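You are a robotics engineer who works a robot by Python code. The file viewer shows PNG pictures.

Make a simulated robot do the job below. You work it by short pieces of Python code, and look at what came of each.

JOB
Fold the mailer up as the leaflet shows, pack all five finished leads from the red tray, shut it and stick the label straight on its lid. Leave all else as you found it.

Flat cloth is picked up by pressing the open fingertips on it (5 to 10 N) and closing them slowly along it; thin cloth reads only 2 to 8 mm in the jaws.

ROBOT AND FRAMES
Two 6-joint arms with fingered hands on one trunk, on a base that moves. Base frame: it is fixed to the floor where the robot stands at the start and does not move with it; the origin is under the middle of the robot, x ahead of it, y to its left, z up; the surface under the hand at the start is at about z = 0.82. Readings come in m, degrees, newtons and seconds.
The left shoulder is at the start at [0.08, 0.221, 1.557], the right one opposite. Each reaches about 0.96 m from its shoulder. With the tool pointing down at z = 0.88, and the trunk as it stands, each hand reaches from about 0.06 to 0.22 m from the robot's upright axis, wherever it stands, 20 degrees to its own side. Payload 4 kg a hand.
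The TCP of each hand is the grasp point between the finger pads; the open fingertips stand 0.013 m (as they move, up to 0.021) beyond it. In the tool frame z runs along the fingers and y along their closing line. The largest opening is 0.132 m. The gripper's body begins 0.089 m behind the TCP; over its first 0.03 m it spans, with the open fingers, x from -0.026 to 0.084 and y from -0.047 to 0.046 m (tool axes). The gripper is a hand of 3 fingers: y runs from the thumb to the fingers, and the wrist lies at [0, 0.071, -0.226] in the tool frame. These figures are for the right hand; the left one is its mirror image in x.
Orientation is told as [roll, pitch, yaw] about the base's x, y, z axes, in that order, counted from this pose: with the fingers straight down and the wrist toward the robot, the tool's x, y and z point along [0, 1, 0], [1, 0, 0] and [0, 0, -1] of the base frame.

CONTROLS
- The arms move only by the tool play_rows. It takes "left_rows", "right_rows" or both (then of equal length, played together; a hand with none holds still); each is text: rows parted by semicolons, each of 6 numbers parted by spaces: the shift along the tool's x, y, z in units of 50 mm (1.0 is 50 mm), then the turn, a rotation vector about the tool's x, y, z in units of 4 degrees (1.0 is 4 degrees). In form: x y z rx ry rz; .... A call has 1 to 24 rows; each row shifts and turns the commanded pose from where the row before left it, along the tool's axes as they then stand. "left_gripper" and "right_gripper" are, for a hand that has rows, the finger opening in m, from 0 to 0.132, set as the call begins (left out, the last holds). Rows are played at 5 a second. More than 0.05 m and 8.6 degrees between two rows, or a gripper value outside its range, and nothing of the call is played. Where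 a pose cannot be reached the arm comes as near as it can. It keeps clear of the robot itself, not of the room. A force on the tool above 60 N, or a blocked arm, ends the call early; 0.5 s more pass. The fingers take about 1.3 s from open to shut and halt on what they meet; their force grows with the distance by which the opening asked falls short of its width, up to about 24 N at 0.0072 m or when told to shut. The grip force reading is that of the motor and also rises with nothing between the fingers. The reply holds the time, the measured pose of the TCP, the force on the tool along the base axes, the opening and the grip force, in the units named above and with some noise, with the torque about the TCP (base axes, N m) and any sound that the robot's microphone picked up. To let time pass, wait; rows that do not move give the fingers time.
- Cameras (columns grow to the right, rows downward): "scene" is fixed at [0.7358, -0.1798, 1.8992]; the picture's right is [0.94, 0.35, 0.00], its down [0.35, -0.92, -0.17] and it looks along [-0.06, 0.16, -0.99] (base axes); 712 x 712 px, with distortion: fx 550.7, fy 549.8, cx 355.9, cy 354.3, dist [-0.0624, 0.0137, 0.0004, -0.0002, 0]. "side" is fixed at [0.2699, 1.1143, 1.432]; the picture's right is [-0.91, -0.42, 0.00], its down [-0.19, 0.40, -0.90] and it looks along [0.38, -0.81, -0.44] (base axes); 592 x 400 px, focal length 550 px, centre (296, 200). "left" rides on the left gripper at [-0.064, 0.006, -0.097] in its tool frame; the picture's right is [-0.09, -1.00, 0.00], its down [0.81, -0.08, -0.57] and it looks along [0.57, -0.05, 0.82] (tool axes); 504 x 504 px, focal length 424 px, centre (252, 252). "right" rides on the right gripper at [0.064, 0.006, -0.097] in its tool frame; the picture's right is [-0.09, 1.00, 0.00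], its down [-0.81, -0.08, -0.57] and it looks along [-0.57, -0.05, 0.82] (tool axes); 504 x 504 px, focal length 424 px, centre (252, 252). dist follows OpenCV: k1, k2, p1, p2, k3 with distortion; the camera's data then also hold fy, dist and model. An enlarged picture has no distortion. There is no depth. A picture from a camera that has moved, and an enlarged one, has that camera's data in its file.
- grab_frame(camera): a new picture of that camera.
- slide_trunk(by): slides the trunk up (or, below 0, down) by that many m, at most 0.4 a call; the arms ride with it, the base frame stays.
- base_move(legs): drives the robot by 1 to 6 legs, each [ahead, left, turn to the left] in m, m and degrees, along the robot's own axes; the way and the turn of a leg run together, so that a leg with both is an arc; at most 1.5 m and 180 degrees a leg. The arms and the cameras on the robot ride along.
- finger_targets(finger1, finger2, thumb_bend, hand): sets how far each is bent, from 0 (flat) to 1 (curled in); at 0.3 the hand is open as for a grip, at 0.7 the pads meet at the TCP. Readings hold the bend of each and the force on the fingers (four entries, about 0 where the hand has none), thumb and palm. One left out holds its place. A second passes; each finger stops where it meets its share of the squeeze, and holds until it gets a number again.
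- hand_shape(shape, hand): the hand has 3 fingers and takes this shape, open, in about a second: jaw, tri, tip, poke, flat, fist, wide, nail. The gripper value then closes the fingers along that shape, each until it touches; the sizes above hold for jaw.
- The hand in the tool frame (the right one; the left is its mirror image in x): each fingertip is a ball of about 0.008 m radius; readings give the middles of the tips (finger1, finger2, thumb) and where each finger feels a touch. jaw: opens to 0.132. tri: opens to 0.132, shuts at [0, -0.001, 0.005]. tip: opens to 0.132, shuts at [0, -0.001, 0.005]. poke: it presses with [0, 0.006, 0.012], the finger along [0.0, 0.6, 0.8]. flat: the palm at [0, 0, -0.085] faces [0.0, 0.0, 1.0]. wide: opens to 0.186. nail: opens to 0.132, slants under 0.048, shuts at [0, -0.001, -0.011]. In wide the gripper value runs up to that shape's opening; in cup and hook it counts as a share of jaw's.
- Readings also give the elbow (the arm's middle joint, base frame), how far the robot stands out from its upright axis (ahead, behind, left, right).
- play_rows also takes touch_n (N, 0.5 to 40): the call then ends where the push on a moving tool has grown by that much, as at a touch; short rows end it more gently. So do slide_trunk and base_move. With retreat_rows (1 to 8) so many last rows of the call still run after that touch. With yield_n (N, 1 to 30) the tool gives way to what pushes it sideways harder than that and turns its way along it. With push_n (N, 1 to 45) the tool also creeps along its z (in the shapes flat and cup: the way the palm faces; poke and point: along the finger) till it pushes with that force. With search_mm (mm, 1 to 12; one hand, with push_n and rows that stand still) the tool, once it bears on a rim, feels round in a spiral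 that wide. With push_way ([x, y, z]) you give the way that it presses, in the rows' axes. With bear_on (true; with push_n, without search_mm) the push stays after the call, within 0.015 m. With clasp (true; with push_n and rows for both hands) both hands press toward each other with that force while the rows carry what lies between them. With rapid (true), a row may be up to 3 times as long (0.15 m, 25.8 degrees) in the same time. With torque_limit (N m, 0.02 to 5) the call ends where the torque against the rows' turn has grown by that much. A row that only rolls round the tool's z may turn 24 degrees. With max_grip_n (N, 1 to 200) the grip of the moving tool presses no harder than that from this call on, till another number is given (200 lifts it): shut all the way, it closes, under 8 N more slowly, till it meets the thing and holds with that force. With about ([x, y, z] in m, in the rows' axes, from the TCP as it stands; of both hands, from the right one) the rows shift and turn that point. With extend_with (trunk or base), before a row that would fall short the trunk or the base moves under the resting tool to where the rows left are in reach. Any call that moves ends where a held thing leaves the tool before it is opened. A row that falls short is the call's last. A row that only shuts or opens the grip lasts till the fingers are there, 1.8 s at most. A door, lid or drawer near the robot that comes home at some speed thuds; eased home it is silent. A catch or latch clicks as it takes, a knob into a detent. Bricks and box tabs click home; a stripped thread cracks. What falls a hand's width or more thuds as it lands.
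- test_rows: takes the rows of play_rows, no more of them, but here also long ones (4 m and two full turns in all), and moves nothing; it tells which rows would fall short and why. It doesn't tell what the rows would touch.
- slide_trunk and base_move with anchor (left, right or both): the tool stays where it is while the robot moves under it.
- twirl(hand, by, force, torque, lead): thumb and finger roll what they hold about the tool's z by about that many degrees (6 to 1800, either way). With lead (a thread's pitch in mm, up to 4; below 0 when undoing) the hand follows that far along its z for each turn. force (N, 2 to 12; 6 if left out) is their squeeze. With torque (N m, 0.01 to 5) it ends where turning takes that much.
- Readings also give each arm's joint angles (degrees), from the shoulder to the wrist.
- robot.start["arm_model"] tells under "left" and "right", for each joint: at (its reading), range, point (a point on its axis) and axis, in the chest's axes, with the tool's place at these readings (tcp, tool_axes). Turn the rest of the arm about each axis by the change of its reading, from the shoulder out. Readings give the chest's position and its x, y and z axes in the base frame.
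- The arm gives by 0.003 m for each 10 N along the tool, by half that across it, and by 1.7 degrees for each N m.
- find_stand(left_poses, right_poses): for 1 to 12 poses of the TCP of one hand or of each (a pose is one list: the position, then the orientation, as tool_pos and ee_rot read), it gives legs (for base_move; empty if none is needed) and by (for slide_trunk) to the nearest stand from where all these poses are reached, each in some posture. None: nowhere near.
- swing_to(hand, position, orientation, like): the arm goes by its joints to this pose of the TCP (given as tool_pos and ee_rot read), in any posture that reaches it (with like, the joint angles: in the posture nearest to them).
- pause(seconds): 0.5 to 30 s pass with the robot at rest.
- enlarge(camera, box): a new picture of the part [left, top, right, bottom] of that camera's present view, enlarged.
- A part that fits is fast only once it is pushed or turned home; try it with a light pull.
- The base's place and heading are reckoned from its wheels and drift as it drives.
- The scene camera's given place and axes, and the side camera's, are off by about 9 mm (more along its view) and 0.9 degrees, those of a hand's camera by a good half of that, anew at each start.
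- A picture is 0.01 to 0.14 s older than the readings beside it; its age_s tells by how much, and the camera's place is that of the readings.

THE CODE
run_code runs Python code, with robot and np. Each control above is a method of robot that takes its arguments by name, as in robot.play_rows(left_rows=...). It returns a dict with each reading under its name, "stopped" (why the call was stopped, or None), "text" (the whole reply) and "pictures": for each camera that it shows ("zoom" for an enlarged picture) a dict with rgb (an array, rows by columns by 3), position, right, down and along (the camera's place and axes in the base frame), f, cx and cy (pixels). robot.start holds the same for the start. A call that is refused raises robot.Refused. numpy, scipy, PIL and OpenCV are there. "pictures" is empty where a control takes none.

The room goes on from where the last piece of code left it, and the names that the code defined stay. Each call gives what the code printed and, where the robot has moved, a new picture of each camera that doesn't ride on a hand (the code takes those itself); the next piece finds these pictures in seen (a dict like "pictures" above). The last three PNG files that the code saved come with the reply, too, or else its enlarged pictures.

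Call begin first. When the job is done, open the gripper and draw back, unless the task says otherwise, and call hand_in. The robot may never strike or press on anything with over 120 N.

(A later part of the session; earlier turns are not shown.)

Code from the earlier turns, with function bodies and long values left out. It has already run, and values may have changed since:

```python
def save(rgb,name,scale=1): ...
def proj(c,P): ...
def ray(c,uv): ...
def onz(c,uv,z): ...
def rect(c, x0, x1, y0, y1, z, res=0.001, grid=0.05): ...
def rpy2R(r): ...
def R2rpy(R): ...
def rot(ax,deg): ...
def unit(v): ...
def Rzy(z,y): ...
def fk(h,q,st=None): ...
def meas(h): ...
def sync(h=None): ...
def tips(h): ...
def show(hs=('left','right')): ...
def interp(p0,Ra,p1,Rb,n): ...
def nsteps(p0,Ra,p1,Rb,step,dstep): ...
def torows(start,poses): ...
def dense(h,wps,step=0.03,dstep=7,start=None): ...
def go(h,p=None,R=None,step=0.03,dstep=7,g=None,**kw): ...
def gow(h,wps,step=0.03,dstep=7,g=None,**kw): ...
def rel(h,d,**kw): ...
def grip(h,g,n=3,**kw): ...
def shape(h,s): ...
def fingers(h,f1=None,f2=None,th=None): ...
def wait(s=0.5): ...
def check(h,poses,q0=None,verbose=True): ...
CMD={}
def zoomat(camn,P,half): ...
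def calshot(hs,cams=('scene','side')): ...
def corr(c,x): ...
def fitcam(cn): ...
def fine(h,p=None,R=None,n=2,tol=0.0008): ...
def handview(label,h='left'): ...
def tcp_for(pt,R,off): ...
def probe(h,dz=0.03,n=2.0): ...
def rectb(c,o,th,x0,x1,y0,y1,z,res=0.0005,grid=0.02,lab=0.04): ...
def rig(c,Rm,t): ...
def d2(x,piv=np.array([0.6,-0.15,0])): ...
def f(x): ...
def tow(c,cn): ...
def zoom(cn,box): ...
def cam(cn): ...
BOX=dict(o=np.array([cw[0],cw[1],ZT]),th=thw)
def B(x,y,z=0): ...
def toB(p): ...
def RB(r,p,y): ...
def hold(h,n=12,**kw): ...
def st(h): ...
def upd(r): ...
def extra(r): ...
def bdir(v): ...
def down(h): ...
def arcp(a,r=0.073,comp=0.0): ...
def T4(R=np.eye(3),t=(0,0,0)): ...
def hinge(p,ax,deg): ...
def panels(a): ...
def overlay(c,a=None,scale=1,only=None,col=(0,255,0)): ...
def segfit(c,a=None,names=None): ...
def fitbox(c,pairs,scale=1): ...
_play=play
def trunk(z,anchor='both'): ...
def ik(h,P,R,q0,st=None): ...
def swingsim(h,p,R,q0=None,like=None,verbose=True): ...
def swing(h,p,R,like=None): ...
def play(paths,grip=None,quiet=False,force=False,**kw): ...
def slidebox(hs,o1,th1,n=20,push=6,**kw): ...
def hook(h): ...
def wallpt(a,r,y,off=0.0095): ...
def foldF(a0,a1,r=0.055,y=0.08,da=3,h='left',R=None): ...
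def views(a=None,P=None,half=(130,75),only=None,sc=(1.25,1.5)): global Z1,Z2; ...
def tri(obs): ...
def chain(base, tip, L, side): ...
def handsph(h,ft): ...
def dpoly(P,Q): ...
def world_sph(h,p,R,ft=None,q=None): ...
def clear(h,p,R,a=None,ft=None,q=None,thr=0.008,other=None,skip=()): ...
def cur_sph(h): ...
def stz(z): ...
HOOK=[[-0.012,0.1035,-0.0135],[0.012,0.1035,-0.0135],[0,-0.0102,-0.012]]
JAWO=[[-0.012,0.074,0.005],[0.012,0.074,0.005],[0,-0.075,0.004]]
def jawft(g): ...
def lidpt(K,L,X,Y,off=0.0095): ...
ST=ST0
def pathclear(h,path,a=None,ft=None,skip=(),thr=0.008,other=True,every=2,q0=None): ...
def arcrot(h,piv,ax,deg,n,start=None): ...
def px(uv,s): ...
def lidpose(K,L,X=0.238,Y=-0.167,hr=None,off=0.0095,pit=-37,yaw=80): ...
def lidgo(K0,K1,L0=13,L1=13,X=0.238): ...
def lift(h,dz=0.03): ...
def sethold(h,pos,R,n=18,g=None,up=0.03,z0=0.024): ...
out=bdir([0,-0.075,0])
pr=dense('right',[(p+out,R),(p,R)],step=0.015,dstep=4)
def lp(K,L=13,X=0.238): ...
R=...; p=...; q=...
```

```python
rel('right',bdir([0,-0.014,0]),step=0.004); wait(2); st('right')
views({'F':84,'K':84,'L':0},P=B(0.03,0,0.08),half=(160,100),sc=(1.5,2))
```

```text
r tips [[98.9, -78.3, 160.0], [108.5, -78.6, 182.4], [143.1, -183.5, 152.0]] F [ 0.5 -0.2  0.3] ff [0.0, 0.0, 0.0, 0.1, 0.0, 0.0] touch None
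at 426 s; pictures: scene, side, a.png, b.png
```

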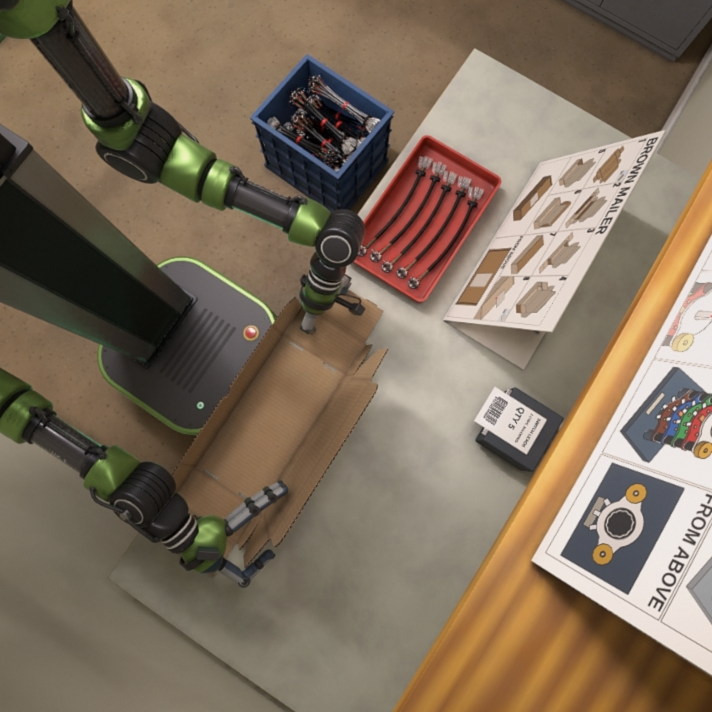

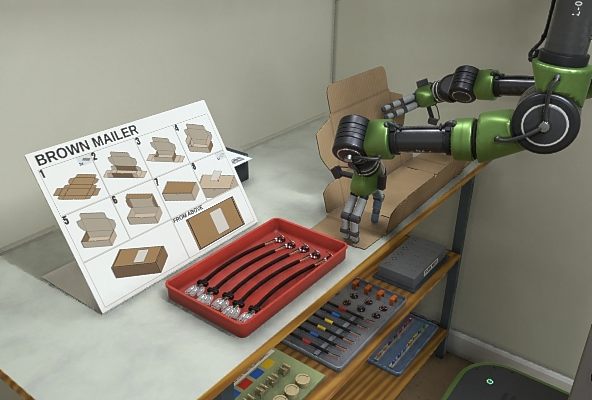

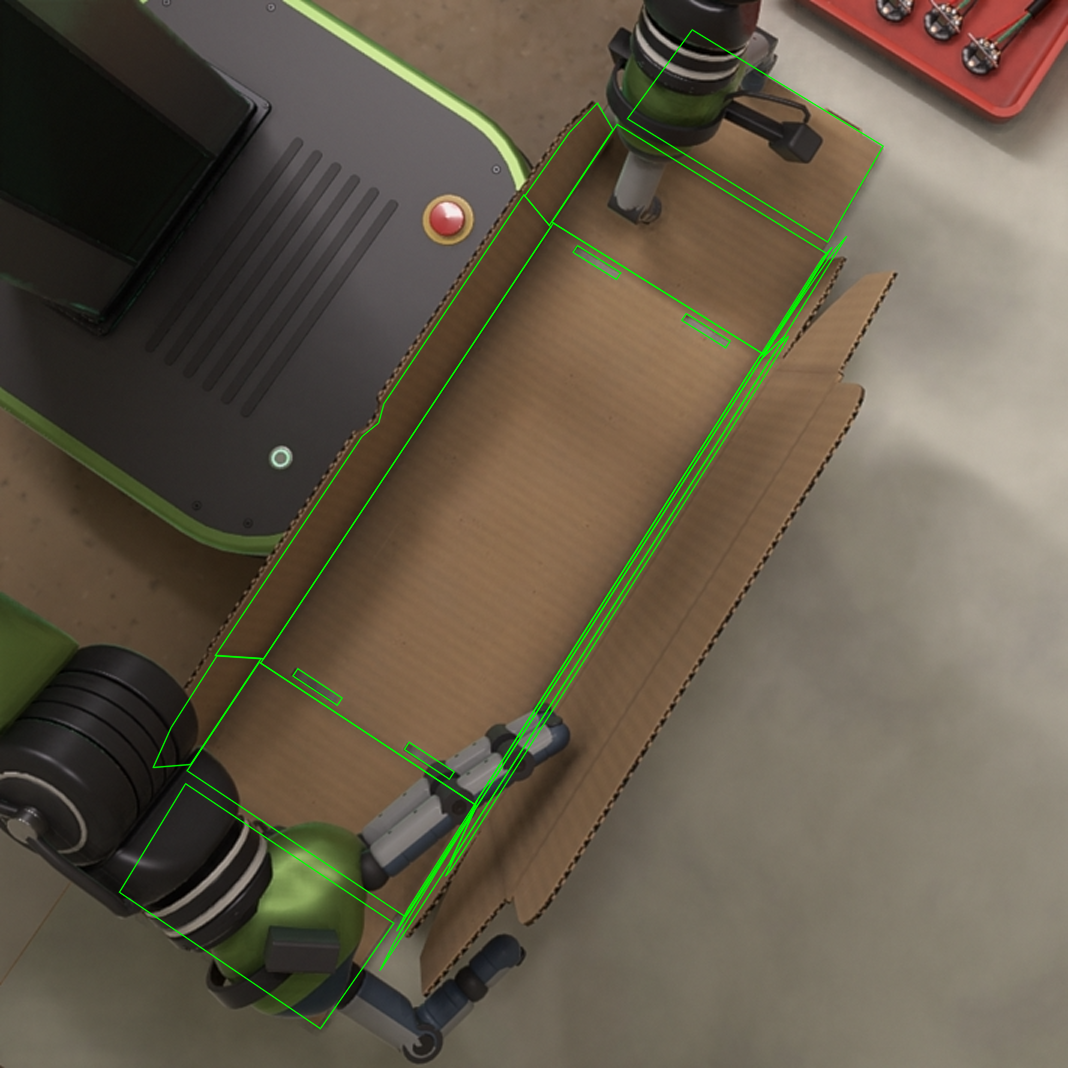

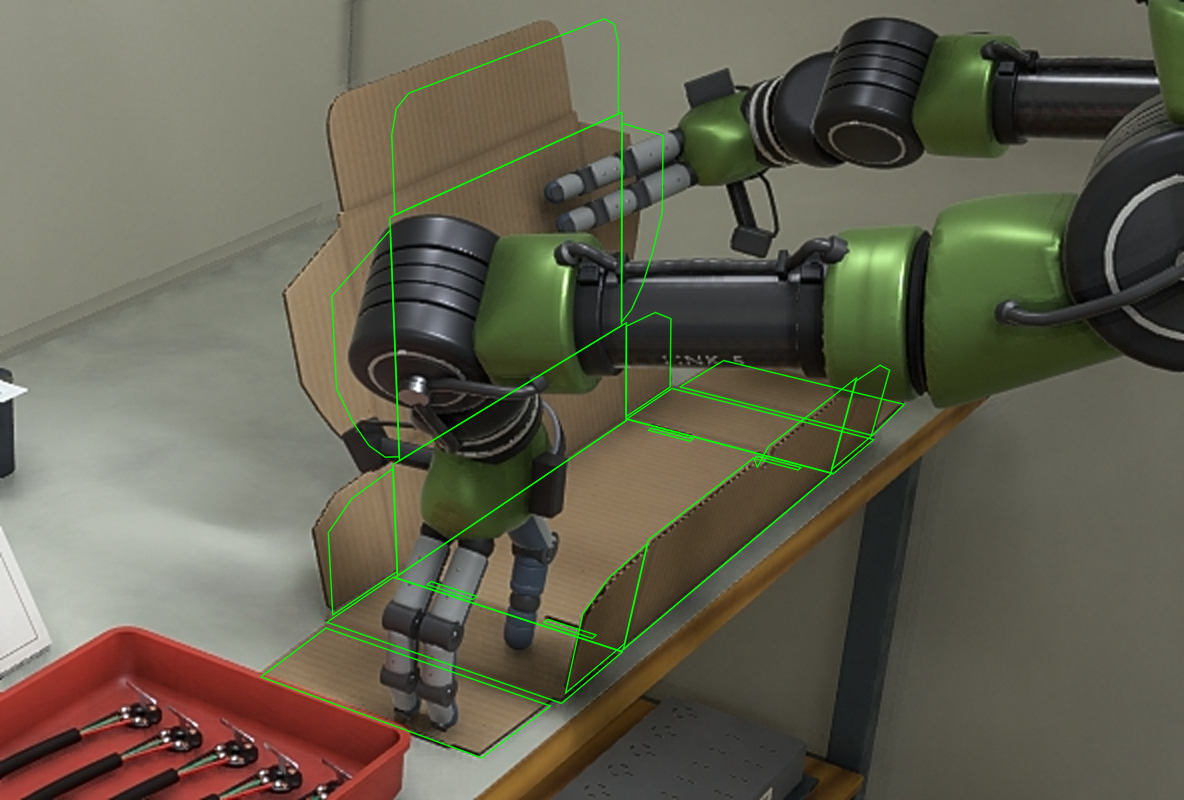

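```python
ANG={'F':84,'K':74}
sethold('left',B(-0.03,0.260,0),RB(0,0,90),42,g=0.062,z0=0.025)
def lp(K,L=13,X=0.238):
    hr=np.interp(K,[30,50,70,90,105,126,140],[45,55,64,72,80,92,101]); return lidpose(K,L,X=X,Y=-0.177,hr=hr,pit=-24,yaw=90,off=0.011)
q=ST['right_joint angles']; ql=ST['left_joint angles']
for K in(90,100,110,118,126,132,138):
    p,R=lp(K,8,0.252); q,e=ik('right',p,R,q); a={'F':84,'K':K-5,'L':8,'Dr':8}; print(K,q.round(),round(e),clear('right',p,R,a,HOOK,q,skip=('Dr',),thr=0.012),clear('left',*meas('left'),a,None,ql,skip=('table','Sl','Il')))
```

```text
l tips [[-17.4, 298.9, 12.3], [-42.6, 299.0, 12.8], [-30.1, 219.2, 13.2]] F [-6.5  2.5 44.8] ff [10.4, 10.7, 0.0, 0.0, 23.2, 0.0] touch [[-19.1, 300.5, 2.8], [-42.4, 299.1, 3.2], [-30.7, 215.2, 3.7]]
90 [  1. -21.   0. 100. -65. -16. -27.] 0 {} {}
100 [   1.  -25.    0.   98. -105.  -15.   15.] 0 {} {}
110 [   1.  -28.    0.   94. -139.  -21.   51.] 0 {} {}
118 [   2.  -28.    0.   89. -153.  -29.   66.] 0 {'cam/eFr': 9} {}
126 [   2.  -28.    0.   82. -160.  -39.   74.] 0 {} {'palm/Dl': 5}
132 [   3.  -26.    0.   75. -164.  -48.   79.] 0 {} {'palm/Dl': 4}
138 [   2.  -24.    0.   66. -164.  -58.   82.] 2 {} {'thprox/Dl': 2}
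at 434 s; pictures: scene, side
```

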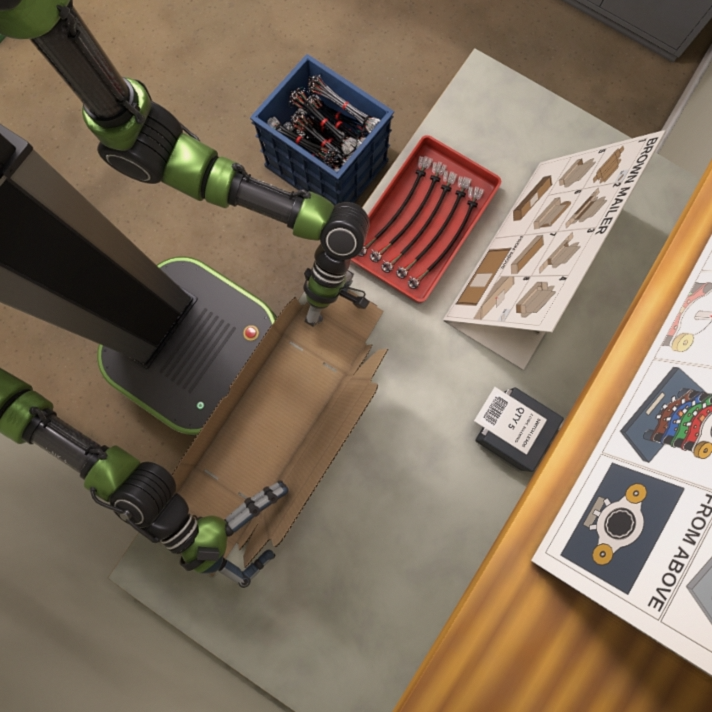

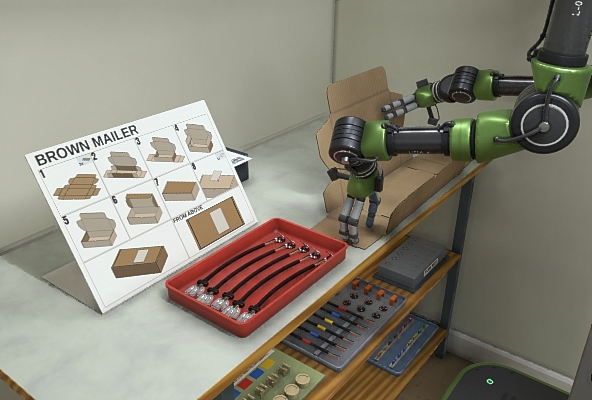

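```python
def lp(K,L=13,X=0.238):
    hr=np.interp(K,[30,50,70,90,105,126,140],[45,55,64,72,80,91,98]); pit=np.interp(K,[70,100,140],[-22,-19,-17]); return lidpose(K,L,X=X,Y=np.interp(K,[70,100],[-0.180,-0.180]),hr=hr,pit=pit,yaw=90,off=0.011)
q=ST['right_joint angles']
for K in(80,90,100,110,118,126,132,138):
    p,R=lp(K,8,0.252); q,e=ik('right',p,R,q); a={'F':84,'K':K-5,'L':8,'Dr':8}; print(K,q.round(),round(e),clear('right',p,R,a,HOOK,q,skip=('Dr',),thr=0.012))
sync('right'); go('right',*lp(72,0,0.25),step=0.004,dstep=2)
lidgo(72,110,0,8,0.25); lidgo(110,128,8,8,0.252); lidgo(128,138,8,8,0.252); st('left')
za=overlay(zoomat('side',B(0.0,0,0.1),95),{'F':84,'K':133,'L':8},1.5); zs=overlay(zoomat('scene',B(0.0,0,0.1),160),{'F':84,'K':133,'L':8},1.25); save(zs,'c.png')
lidgo(138,100,8,4,0.25); lidgo(100,74,4,0,0.25); wait(2)
views({'F':84,'K':86,'L':0},P=B(0.03,0,0.08),half=(160,100),sc=(1.5,2))
```

```text
80 [ -2. -17.   0.  99. -54. -24. -38.] 0 {}
90 [ -3. -21.   0. 100. -72. -23. -19.] 0 {}
100 [ -4. -25.   0.  98. -98. -24.   9.] 0 {}
110 [  -5.  -28.    0.   95. -119.  -30.   33.] 0 {}
118 [  -7.  -29.    0.   90. -129.  -37.   46.] 0 {'cam/eFr': 12}
126 [  -9.  -28.    0.   83. -135.  -45.   55.] 0 {}
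132 [ -10.  -27.    0.   77. -138.  -52.   61.] 0 {}
138 [ -12.  -25.    0.   70. -139.  -60.   65.] 0 {}
110 F [0.79, -0.35, 0.05] r tips [[-21.7, -72.6, 157.3], [-19.8, -72.7, 181.6], [16.5, -180.1, 164.8]] F [ 0.1 -0.8  0.5] ff [0.1, 0.0, 0.0, 0.0, 0.6, 0.0] touch [None, None, [-4.6, -211.2, 162.8]]
128 F [1.83, -0.2, 0.0] r tips [[-67.6, -72.4, 126.5], [-69.7, -72.7, 150.8], [-33.0, -180.6, 139.6]] F [ 0.4 -0.5  0.1] ff [0.1, 0.0, 0.0, 0.1, 1.4, 0.0] touch [None, None, [-49.5, -204.7, 132.7]]
138 F [1.34, -0.61, 0.89] r tips [[-89.8, -70.9, 102.1], [-94.0, -71.2, 126.2], [-56.9, -179.3, 118.2]] F [ 2.1 -1.   0.4] ff [0.0, 0.0, 0.1, 0.0, 1.6, 0.0] touch [None, None, [-70.4, -199.3, 110.2]]
l tips [[-17.9, 297.8, 12.8], [-41.2, 297.8, 12.3], [-28.7, 219.9, 12.6]] F [-6.5  5.2 41.1] ff [10.7, 10.2, 0.0, 0.0, 20.5, 0.0] touch [[-20.1, 299.4, 4.1], [-42.4, 299.0, 3.9], [-31.4, 214.8, 3.7]]
100 F [-0.09, -0.12, -0.1] r tips [[11.6, -73.4, 171.1], [15.8, -73.4, 195.2], [50.9, -180.7, 175.5]] F [-0.1  0.4  0.6] ff [0.0, 0.0, 0.1, 0.0, 0.0, 0.0] touch None
74 F [-0.04, -0.13, 0.44] r tips [[92.6, -73.7, 172.6], [102.0, -72.5, 194.5], [136.2, -179.2, 166.2]] F [ 0.  -0.6  0.2] ff [0.0, 0.4, 0.0, 0.0, 0.0, 0.0] touch [None, [107.4, -73.3, 193.5], None]
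at 452 s; pictures: scene, side, c.png, a.png, b.png
```

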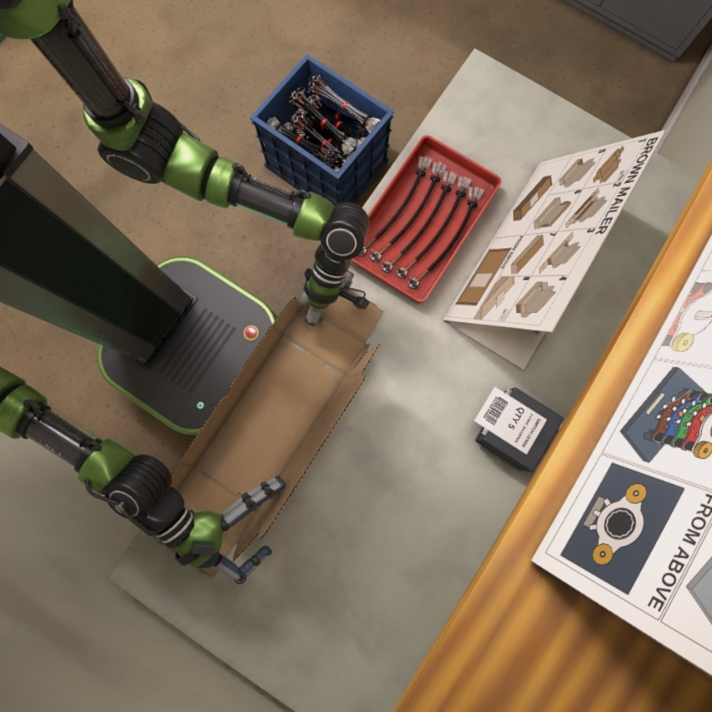

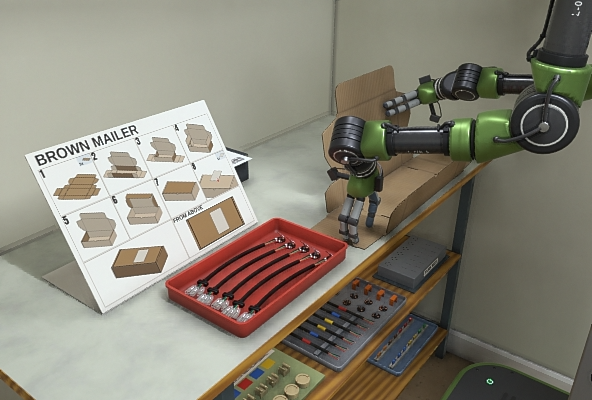

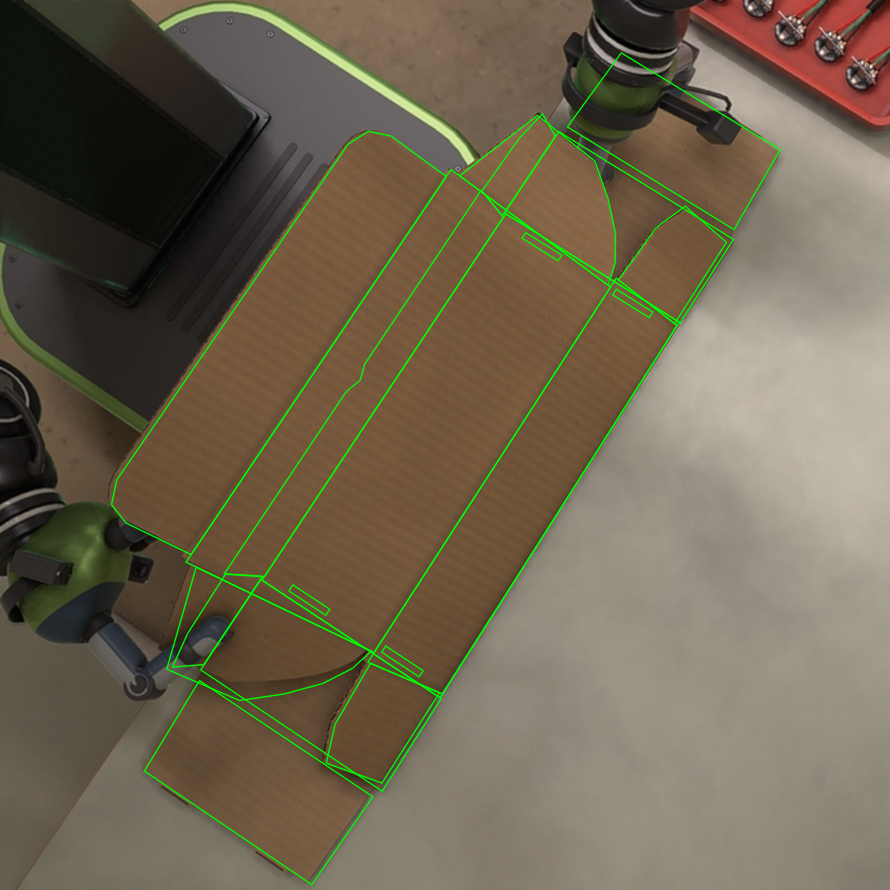

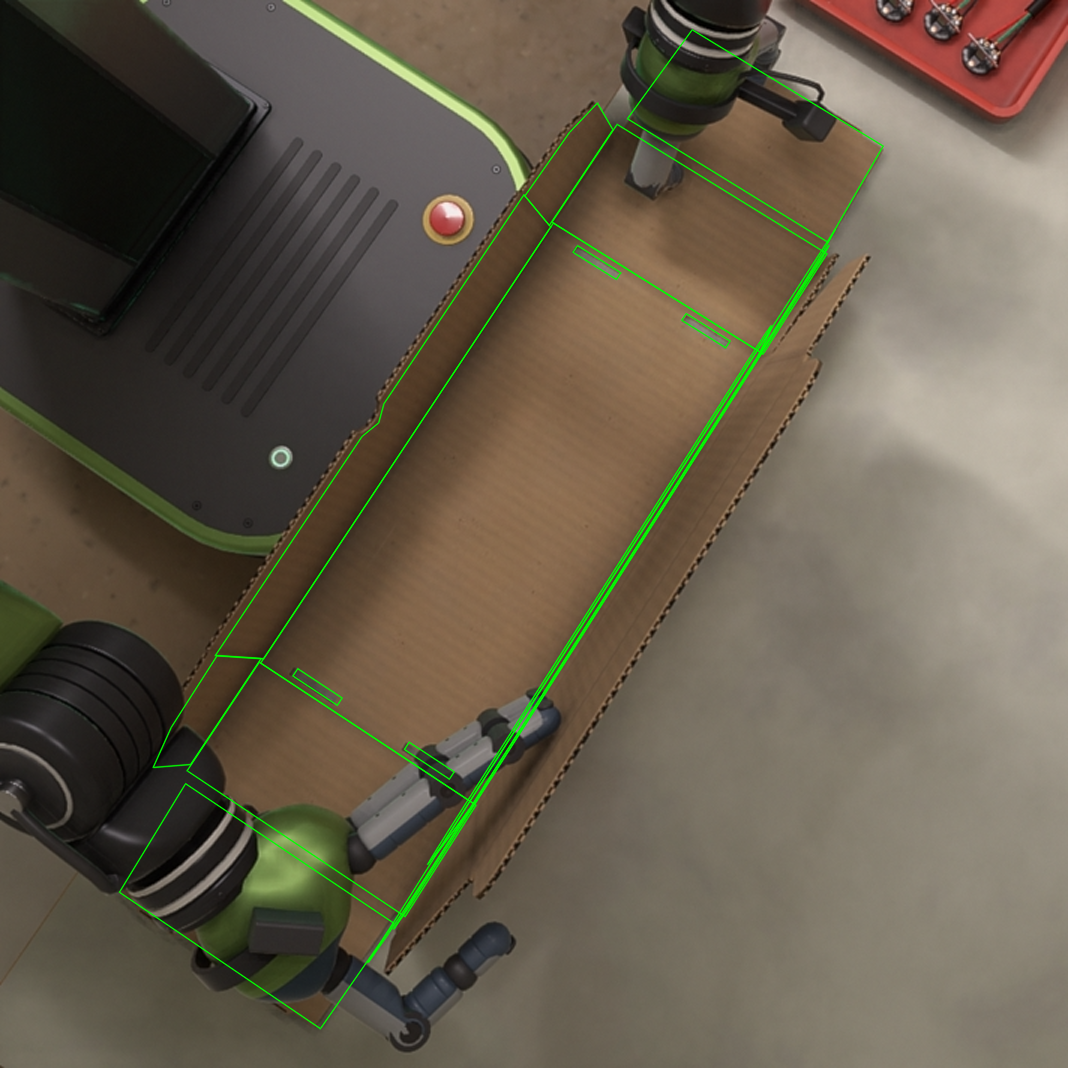

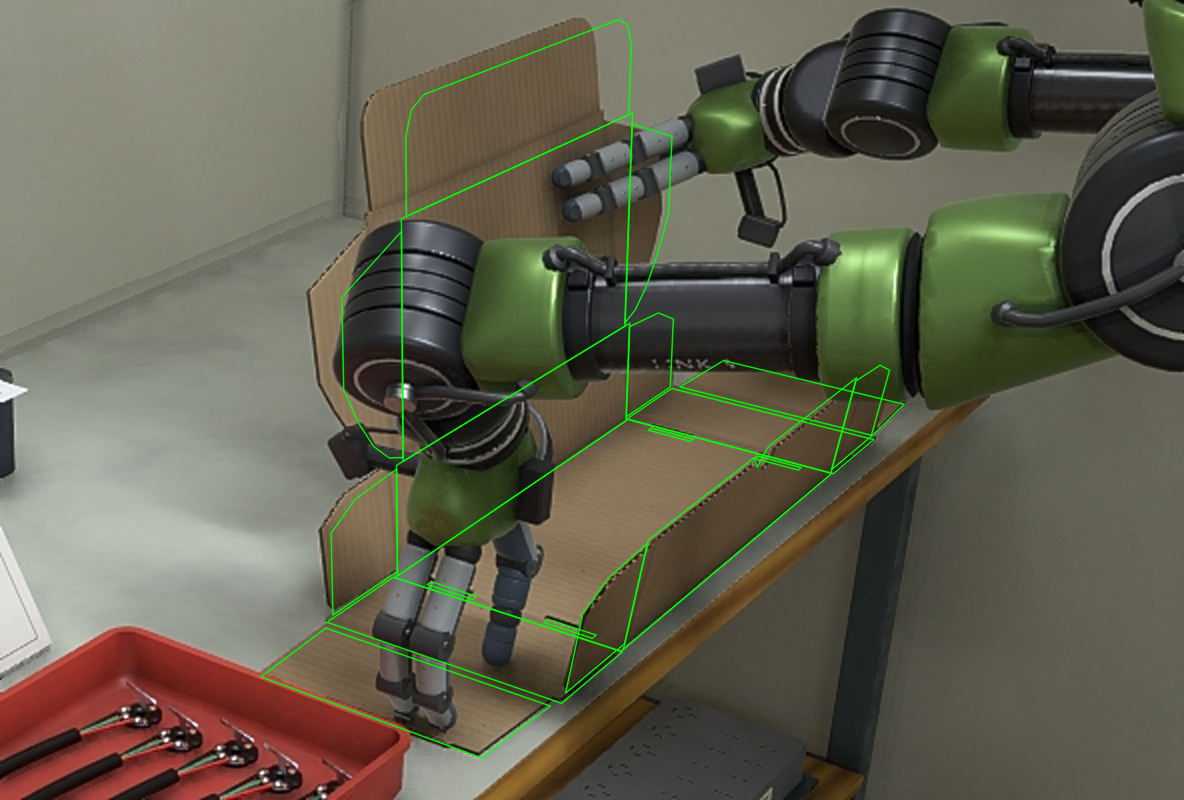

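```python
lidgo(74,85,0,0,0.25); wait(1); st('right')
rel('right',bdir([0,-0.05,0]),step=0.01); wait(2); st('right')
views({'F':84,'K':86,'L':0},P=B(0.03,0,0.08),half=(160,100),sc=(1.5,2))
```

```text
85 F [-0.24, -0.17, 0.13] r tips [[61.0, -72.8, 176.1], [68.7, -71.5, 198.6], [103.4, -179.0, 173.8]] F [ 0.5 -0.2  0.1] ff [0.0, 0.0, 0.0, 0.0, 0.0, 0.0] touch None
r tips [[61.1, -72.9, 176.1], [68.8, -71.6, 198.6], [103.5, -179.1, 173.8]] F [-0.2  0.3  0.5] ff [0.0, 0.0, 0.0, 0.0, 0.0, 0.1] touch None
r tips [[60.7, -123.9, 176.3], [68.4, -122.6, 198.8], [103.1, -230.1, 174.0]] F [-0.5 -0.7 -0.5] ff [0.0, 0.0, 0.0, 0.1, 0.0, 0.0] touch None
at 458 s; pictures: scene, side, a.png, b.png
```

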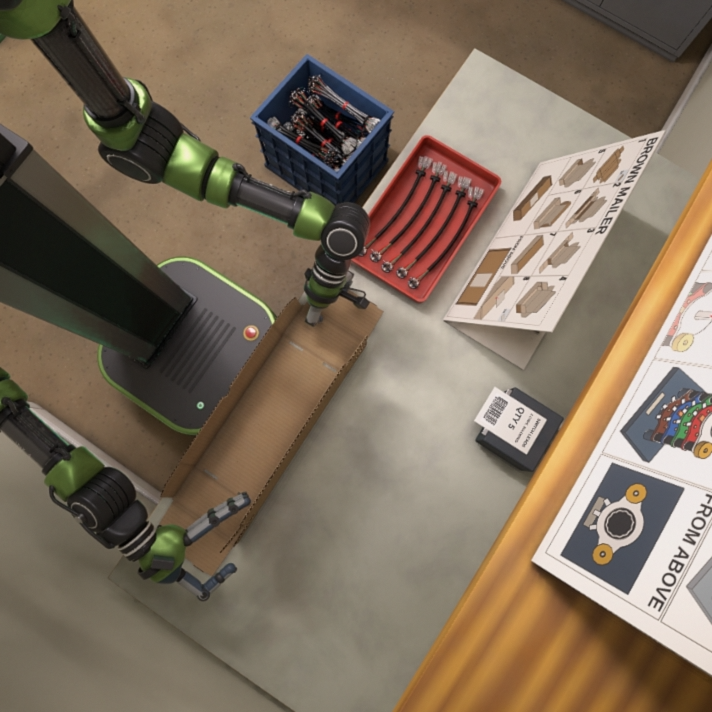

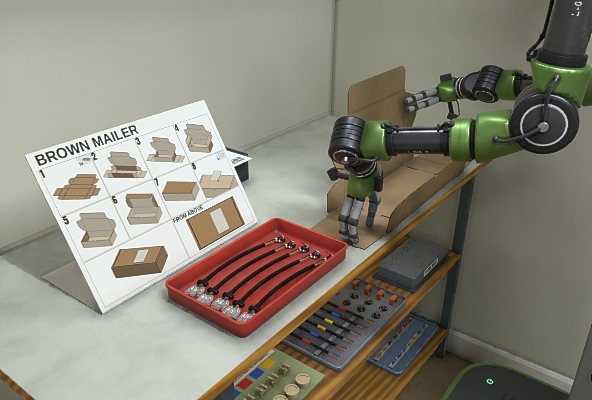

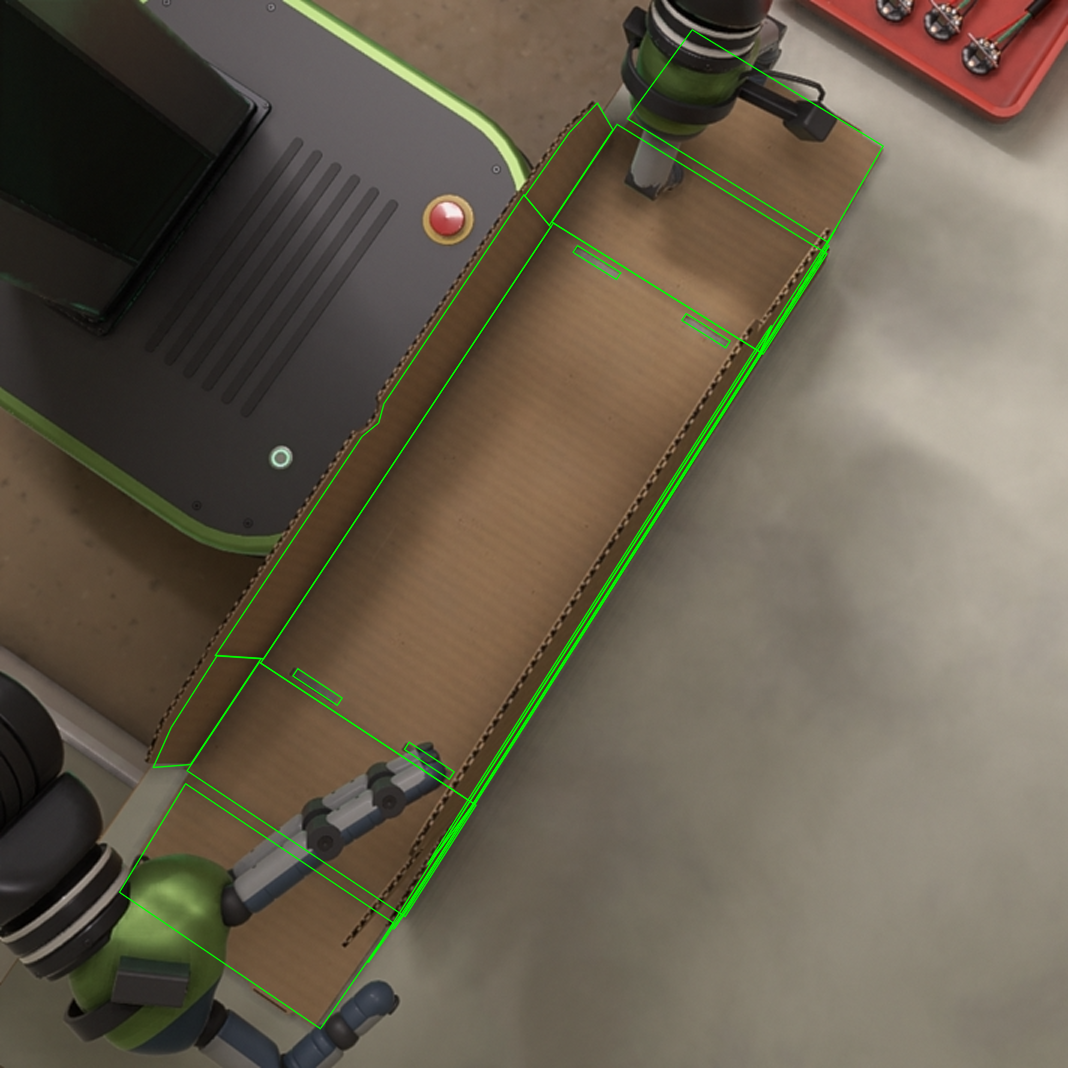

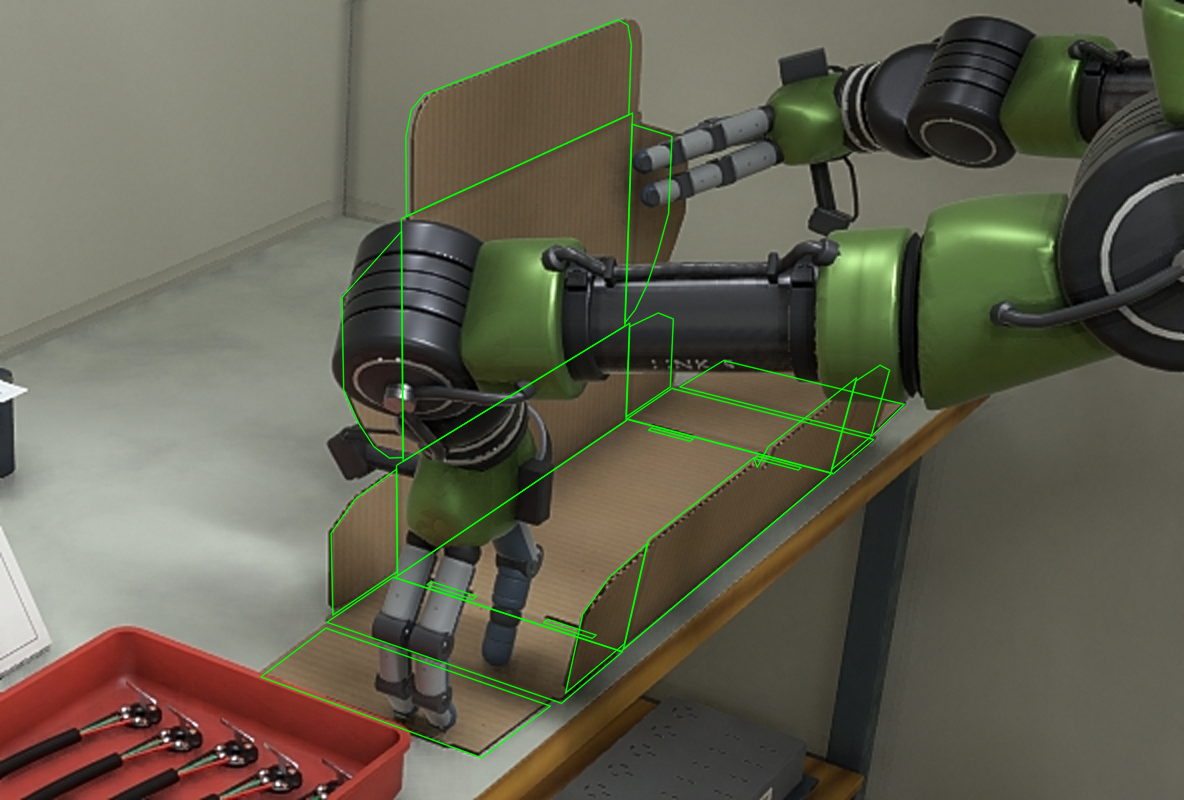

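```python
ANG={'F':84,'K':86,'L':1.5,'Dr':10}
POKE=[[-0.012,0.1035,-0.0135],[0.012,0.1035,-0.0135],[0,-0.075,0.004]]; TP=np.array([0,-0.075,0.004])
def earpose(side,w,e,r=0.052,z=0.03,off=0.0095,yaw=135,pit=-12):
    s=1 if side=='l' else -1; k=-1 if w=='F' else 1; a=np.radians(e); lean=np.radians(90-ANG[w])
    x=k*(0.0765+z*np.tan(lean))-k*r*np.sin(a)+k*off*np.cos(a); y=s*(0.155+r*np.cos(a)+off*np.sin(a))
    R=RB(0,pit,s*yaw); return tcp_for(B(x,y,z),R,TP),R
sync('right'); show('right')
pF=earpose('r','F',-12)
wp=[(CMD['right'][0]+[-0.01,-0.025,0.0],None),(np.array([0.42,-0.29,1.03]),rot([0,-1,0],35)@rpy2R([0,-30,55])),(np.array([0.38,-0.30,1.0]),rpy2R([0,-45,0])),(np.array([0.33,-0.31,0.99]),rpy2R([0,-25,-70])),(pF[0]+[0,0,0.08],pF[1])]
pr=dense('right',wp); pathclear('right',pr)
for w in 'FK':
    q=[0,0,0,80,40,-80,130]
    for e in(-12,30,60,90,125):
        p,R=earpose('r',w,e); q,er=ik('right',p,R,q); a={**ANG,'eFr':max(e,0) if w=='F' else 90,'eKr':max(e,0) if w=='K' else 0}
        print(w,e,q.round(),round(er),clear('right',p,R,a,POKE,q))
```

```text
right p [ 0.5543 -0.2465  0.9916] rpy [-71.1, -6.8, 110.6] F [-0.46, -0.72, -0.5] gap 0.0998 gf 0.0 ff [0.0, 0.0, 0.0, 0.1, 0.0, 0.0] q [8.7, -16.9, 0.0, 98.0, -45.3, -14.5, -49.2]
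path right err 0 qmin [  12.  -27.    0.   98.  -25. -113.  -83.] qmax [ 29. -17.   0. 128.  26. -11. 113.] {}
F -12 [ 22. -24.   0. 108.  27. -75. 107.] 0 {}
F 30 [ 19. -18.   0. 104.  26. -75. 111.] 0 {'thdist/eFr': 3, 'thTIP/eFr': 0}
F 60 [ 14. -16.   0. 102.  25. -74. 115.] 0 {'thdist/eFr': 3, 'thTIP/eFr': 0}
F 90 [  9. -15.   0. 101.  24. -72. 121.] 0 {'thdist/eFr': 3, 'thTIP/eFr': 0}
F 125 [  2. -16.   0. 102.  22. -69. 127.] 0 {'thprox/eFr': 5, 'thdist/eFr': 1, 'thTIP/eFr': 0}
K -12 [ 11.   5.   0.  81.  24. -72. 118.] 0 {'thprox/eKr': 7, 'thdist/eKr': 1, 'thprox/Dr': 6, 'palm/Dr': -12, 'flange/Dr': -6}
K 30 [ 12.  -0.   0.  88.  25. -73. 117.] 0 {'thprox/eKr': 7, 'thdist/eKr': -5, 'thTIP/eKr': 0}
K 60 [ 11.  -4.   0.  92.  24. -73. 119.] 0 {'thdist/eKr': 1, 'thTIP/eKr': 0}
K 90 [  7.  -7.   0.  94.  23. -72. 122.] 0 {'thdist/eKr': 3, 'thTIP/eKr': 0}
K 125 [  2.  -7.   0.  94.  22. -69. 128.] 0 {'thdist/eKr': 4, 'thTIP/eKr': 0}
at 458 s; pictures: none, as the robot has not moved
```

```python
play({'right':pr})
def poker(h):
    shape(h,'jaw'); wait(0.5)
    for i in range(2): fingers(h,0,0)
    print(ST[h+'_fingertips'])
poker('right')
def eargo(h,side,w,e0,e1,de=5,**kw):
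    n=int(np.ceil(abs(e1-e0)/de))
    play({h:[earpose(side,w,e,**kw) for e in np.linspace(e0,e1,n+1)[1:]]+[earpose(side,w,e1,**kw)]*3}); print(e1,'F',ST[h+'_mean force'],end=' '); st(h)
go('right',*earpose('r','F',-12),step=0.015); fine('right')
eargo('right','r','F',-12,45); eargo('right','r','F',45,90); eargo('right','r','F',90,124)
za=overlay(zoomat('side',B(0,-0.15,0.04),40),{**ANG,'eFr':122},1.5,['F','eFr'])
eargo('right','r','F',124,55); wait(1)
def cornerview(Y,a=None,only=('F','e','K','slot','S','I'),hs=62):
    global Z1,Z2
    Z1=zoomat('scene',B(0,Y,0.04),hs); Z2=zoomat('side',B(0,Y,0.04),45)
    save(overlay(Z1,a,1.25,only),'a.png'); save(overlay(Z2,a,1.5,only),'b.png')
cornerview(-0.16,{**ANG,'eFr':88},hs=75); save(za,'c.png')
```

```text
> right hand out of reach, approached as far as the arm can: row 4 (row 4: the arm would meet the robot's body; short by 0.005 m and 2.0 degrees)
  STOPPED: None
[[0.0115, 0.1039, -0.0127], [-0.0122, 0.1032, -0.0134], [-0.0005, -0.076, 0.0039]]
Traceback (most recent call last):
  File "code56", line 11, in <module>
    go('right',*earpose('r','F',-12),step=0.015); fine('right')
    ~~^^^^^^^^^^^^^^^^^^^^^^^^^^^^^^^^^^^^^^^^^^
  File "code27", line 7, in play
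    if e>3 or min(q[3] for q in qs)<24: raise Exception('unreachable %s err %.1f q %s'%(h,e,np.round(qs)))
                                        ^^^^^^^^^^^^^^^^^^^^^^^^^^^^^^^^^^^^^^^^^^^^^^^^^^^^^^^^^^^^^^^^^^
Exception: unreachable right err 122.0 q [[  22.  -22.    0.  111.    6.  -33. -100.]
 [  28.  -22.    0.  110.   26.  -35. -132.]
 [  33.  -21.    0.  108.   38.  -41. -156.]
 [  35.  -19.    0.  108.   42.  -48. -172.]
 [  31.  -19.    0.  111.   32.  -53. -172.]
 [  24.  -19.    0.  113.   22.  -54. -172.]
 [  16.  -22.    0.  114.   11.  -53. -172.]
 [   6.  -25.    0.  115.    0.  -49. -172.]
 [  -3.  -29.    0.  114.  -10.  -44. -172.]
 [ -13.  -33.    0.  112.  -20.  -41. -172.]
 [ -23.  -37.    0.  110.  -28.  -39. -172.]
 [ -28.  -38.    0.  109.  -32.  -39. -172.]]
at 463 s; pictures: scene, side
```

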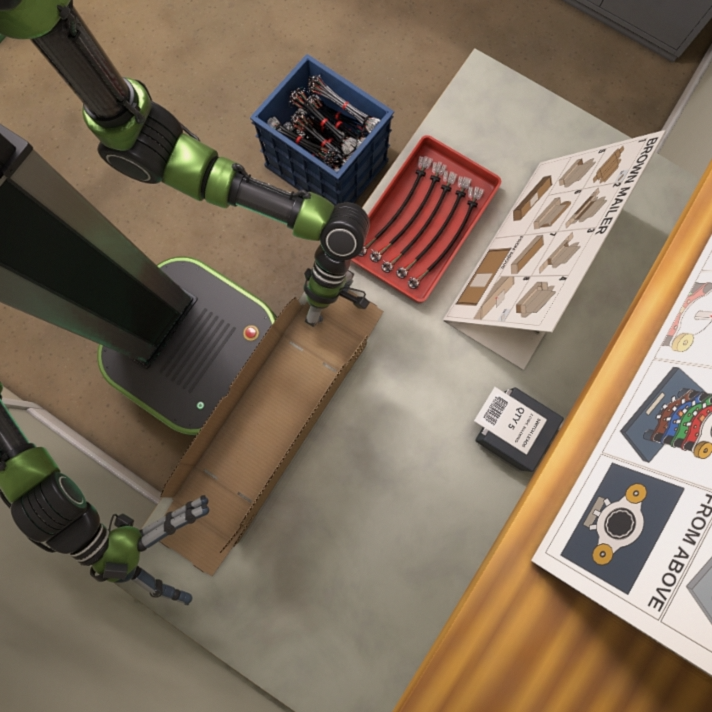

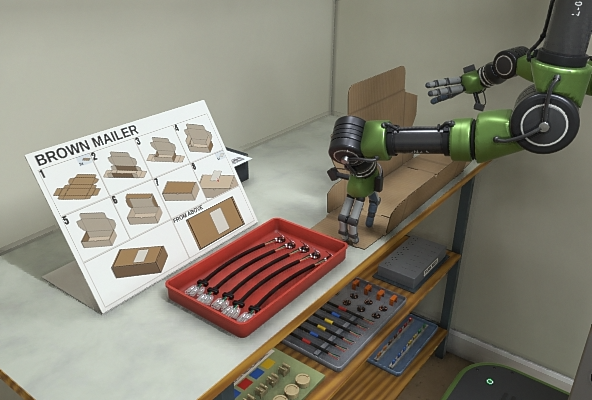

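```python
def rtest(paths,verbose=False):
    a={}; n=max(len(v) for v in paths.values()); idx=sorted(set(np.linspace(0,n-1,min(n,24)).round().astype(int)))
    for h,v in paths.items():
        v=list(v)+[v[-1]]*(n-len(v)); a[h+'_rows']=torows(CMD[h],[v[i] for i in idx])
    r=robot.test_rows(**a)
    if verbose: print(r['text'][:600])
    return r['text']
def play(paths,grip=None,quiet=False,force=False,**kw):
    if not force:
        for h,v in paths.items():
            sub=v[::max(1,len(v)//8)]+[v[-1]]
            e,qs=check(h,sub,verbose=False)
            if e>3 or min(q[3] for q in qs)<24: raise Exception('unreachable %s err %.1f q %s'%(h,e,np.round(qs)))
        if max(len(v) for v in paths.values())>6:
            t=rtest(paths)
            if 'short by' in t: raise Exception('test_rows: '+t[:500])
    r=_play(paths,grip=grip,quiet=quiet,**kw)
    if 'out of reach' in r['text']: raise Exception('fell short: '+extra(r))
    return r
wait(0.5); sync('right'); show('right'); print(ST['right_elbow'])
wp=[(np.array([0.48,-0.285,1.03]),rpy2R([0,-32,30])),(np.array([0.46,-0.28,1.02]),rpy2R([0,-30,-20])),(np.array([0.42,-0.27,1.0]),rpy2R([0,-18,-75])),(pF[0]+[0.05,0.02,0.11],pF[1])]
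pr=dense('right',wp); pathclear('right',pr); rtest({'right':pr},True)
rtest({'right':pr+dense('right',[pF],start=pr[-1])},True)
```

```text
right p [ 0.496  -0.2796  1.0066] rpy [-63.0, -22.8, 102.5] F [0.08, 0.12, 0.6] gap 0.1653 gf 0.1 ff [0.0, 0.1, 0.0, 0.0, 0.0, 0.1] q [18.5, -23.1, 0.0, 111.9, -4.5, -33.7, -82.8]
[-0.0269, -0.1891, 1.175]
path right err 20 qmin [   5.  -22.    0.  113.  -12. -115.  -76.] qmax [ 17.  -3.   0. 122.  26. -43. 123.] {}
right hand would fall short: row 7, 8, 9, 10, 11, 12, 13, 14, 15, 16, 17, 18, 19 (row 7: joint 5 at its end (1 is at the shoulder); short by 0.003 m and 4.0 degrees; another posture of the arm reaches the last pose; with extend_with the robot looks for a place from which the rows are in reach)
right fingertips at the last pose, as now bent (base frame): [[0.348, -0.453, 1.015], [0.336, -0.432, 1.015], [0.484, -0.348, 0.961]]
right hand would fall short: row 6, 7, 8, 9, 10, 11, 12, 13, 14, 15, 16, 17, 24 (row 6: joint 5 at its end (1 is at the shoulder); short by 0.003 m and 4.0 degrees; the last pose is in reach with the trunk moved by 0.05 m; with extend_with the robot looks for a place from which the rows are in reach)
right fingertips at the last pose, as now bent (base frame): [[0.294, -0.461, 0.906], [0.282, -0.441, 0.905], [0.43, -0.356, 0.851]]
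at 464 s; pictures: scene, side
```

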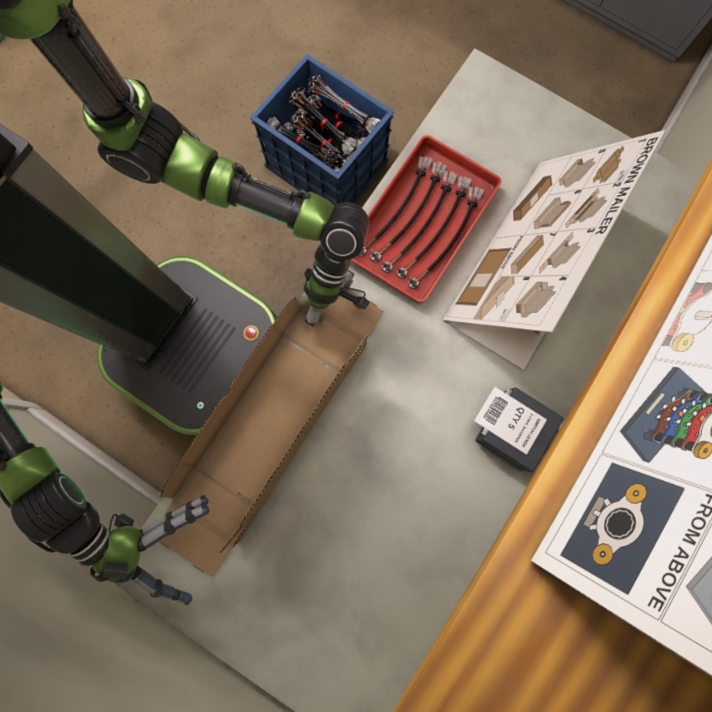

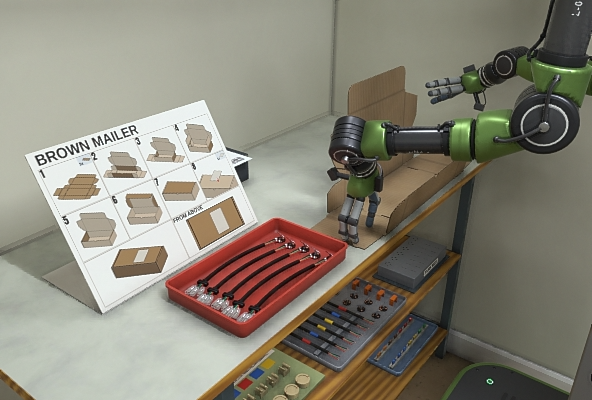

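```python
wp=[(np.array([0.49,-0.29,1.02]),rpy2R([0,-45,35])),(np.array([0.48,-0.29,1.02]),rpy2R([0,-46,-15])),(np.array([0.45,-0.27,1.0]),rpy2R([0,-30,-70])),(np.array([0.42,-0.28,0.98]),rpy2R([0,-14,-120]))]
pr=dense('right',wp); pathclear('right',pr); play({'right':pr})
lift('left',0.03); go('left',B(-0.022,0.20,0.055),g=0.132); wait(0.5)
print(clear('left',B(-0.022,0.07,0.016),RB(0,0,90),ft=JAWO,skip=('base','table'),thr=0.02,other=cur_sph('right')))
sethold('left',B(-0.022,0.07,0),RB(0,0,90),7,up=0.012)
slidebox(['left'],BOX['o']+[0.08,0.0,0],0.0,n=24,push=7)
BOX['o'][0]-=0.02
views(P=B(0.0,0,0.04),half=(160,100),sc=(1.5,2))
```

```text
path right err 0 qmin [  -0.  -21.    0.  110.   -5. -112.  -79.] qmax [ 22.  -2.   0. 119.  25. -43. 114.] {}
{'cam/L': 19, 'f0dist/Sl': 16, 'f0TIP/Sl': 7, 'f1dist/Sl': 16, 'f1TIP/Sl': 7}
l tips [[-9.3, 143.4, 10.3], [-33.6, 143.4, 9.6], [-19.9, -5.1, 10.1]] F [-1.4  0.3  6.8] ff [1.8, 1.3, 0.1, 0.1, 3.6, 0.0] touch [[-9.9, 143.5, 4.3], [-32.7, 143.4, 2.7], [-21.0, -5.0, 2.7]]
l tips [[-8.2, 142.9, 7.1], [-33.0, 142.9, 8.2], [-19.9, -6.2, 10.2]] F [-3.2 -1.4  7.6] ff [2.3, 1.6, 0.1, 0.0, 3.4, 0.0] touch [[-9.2, 143.4, 1.8], [-32.1, 143.7, 1.8], [-20.0, -6.4, 2.2]]
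at 494 s; pictures: scene, side, a.png, b.png
```

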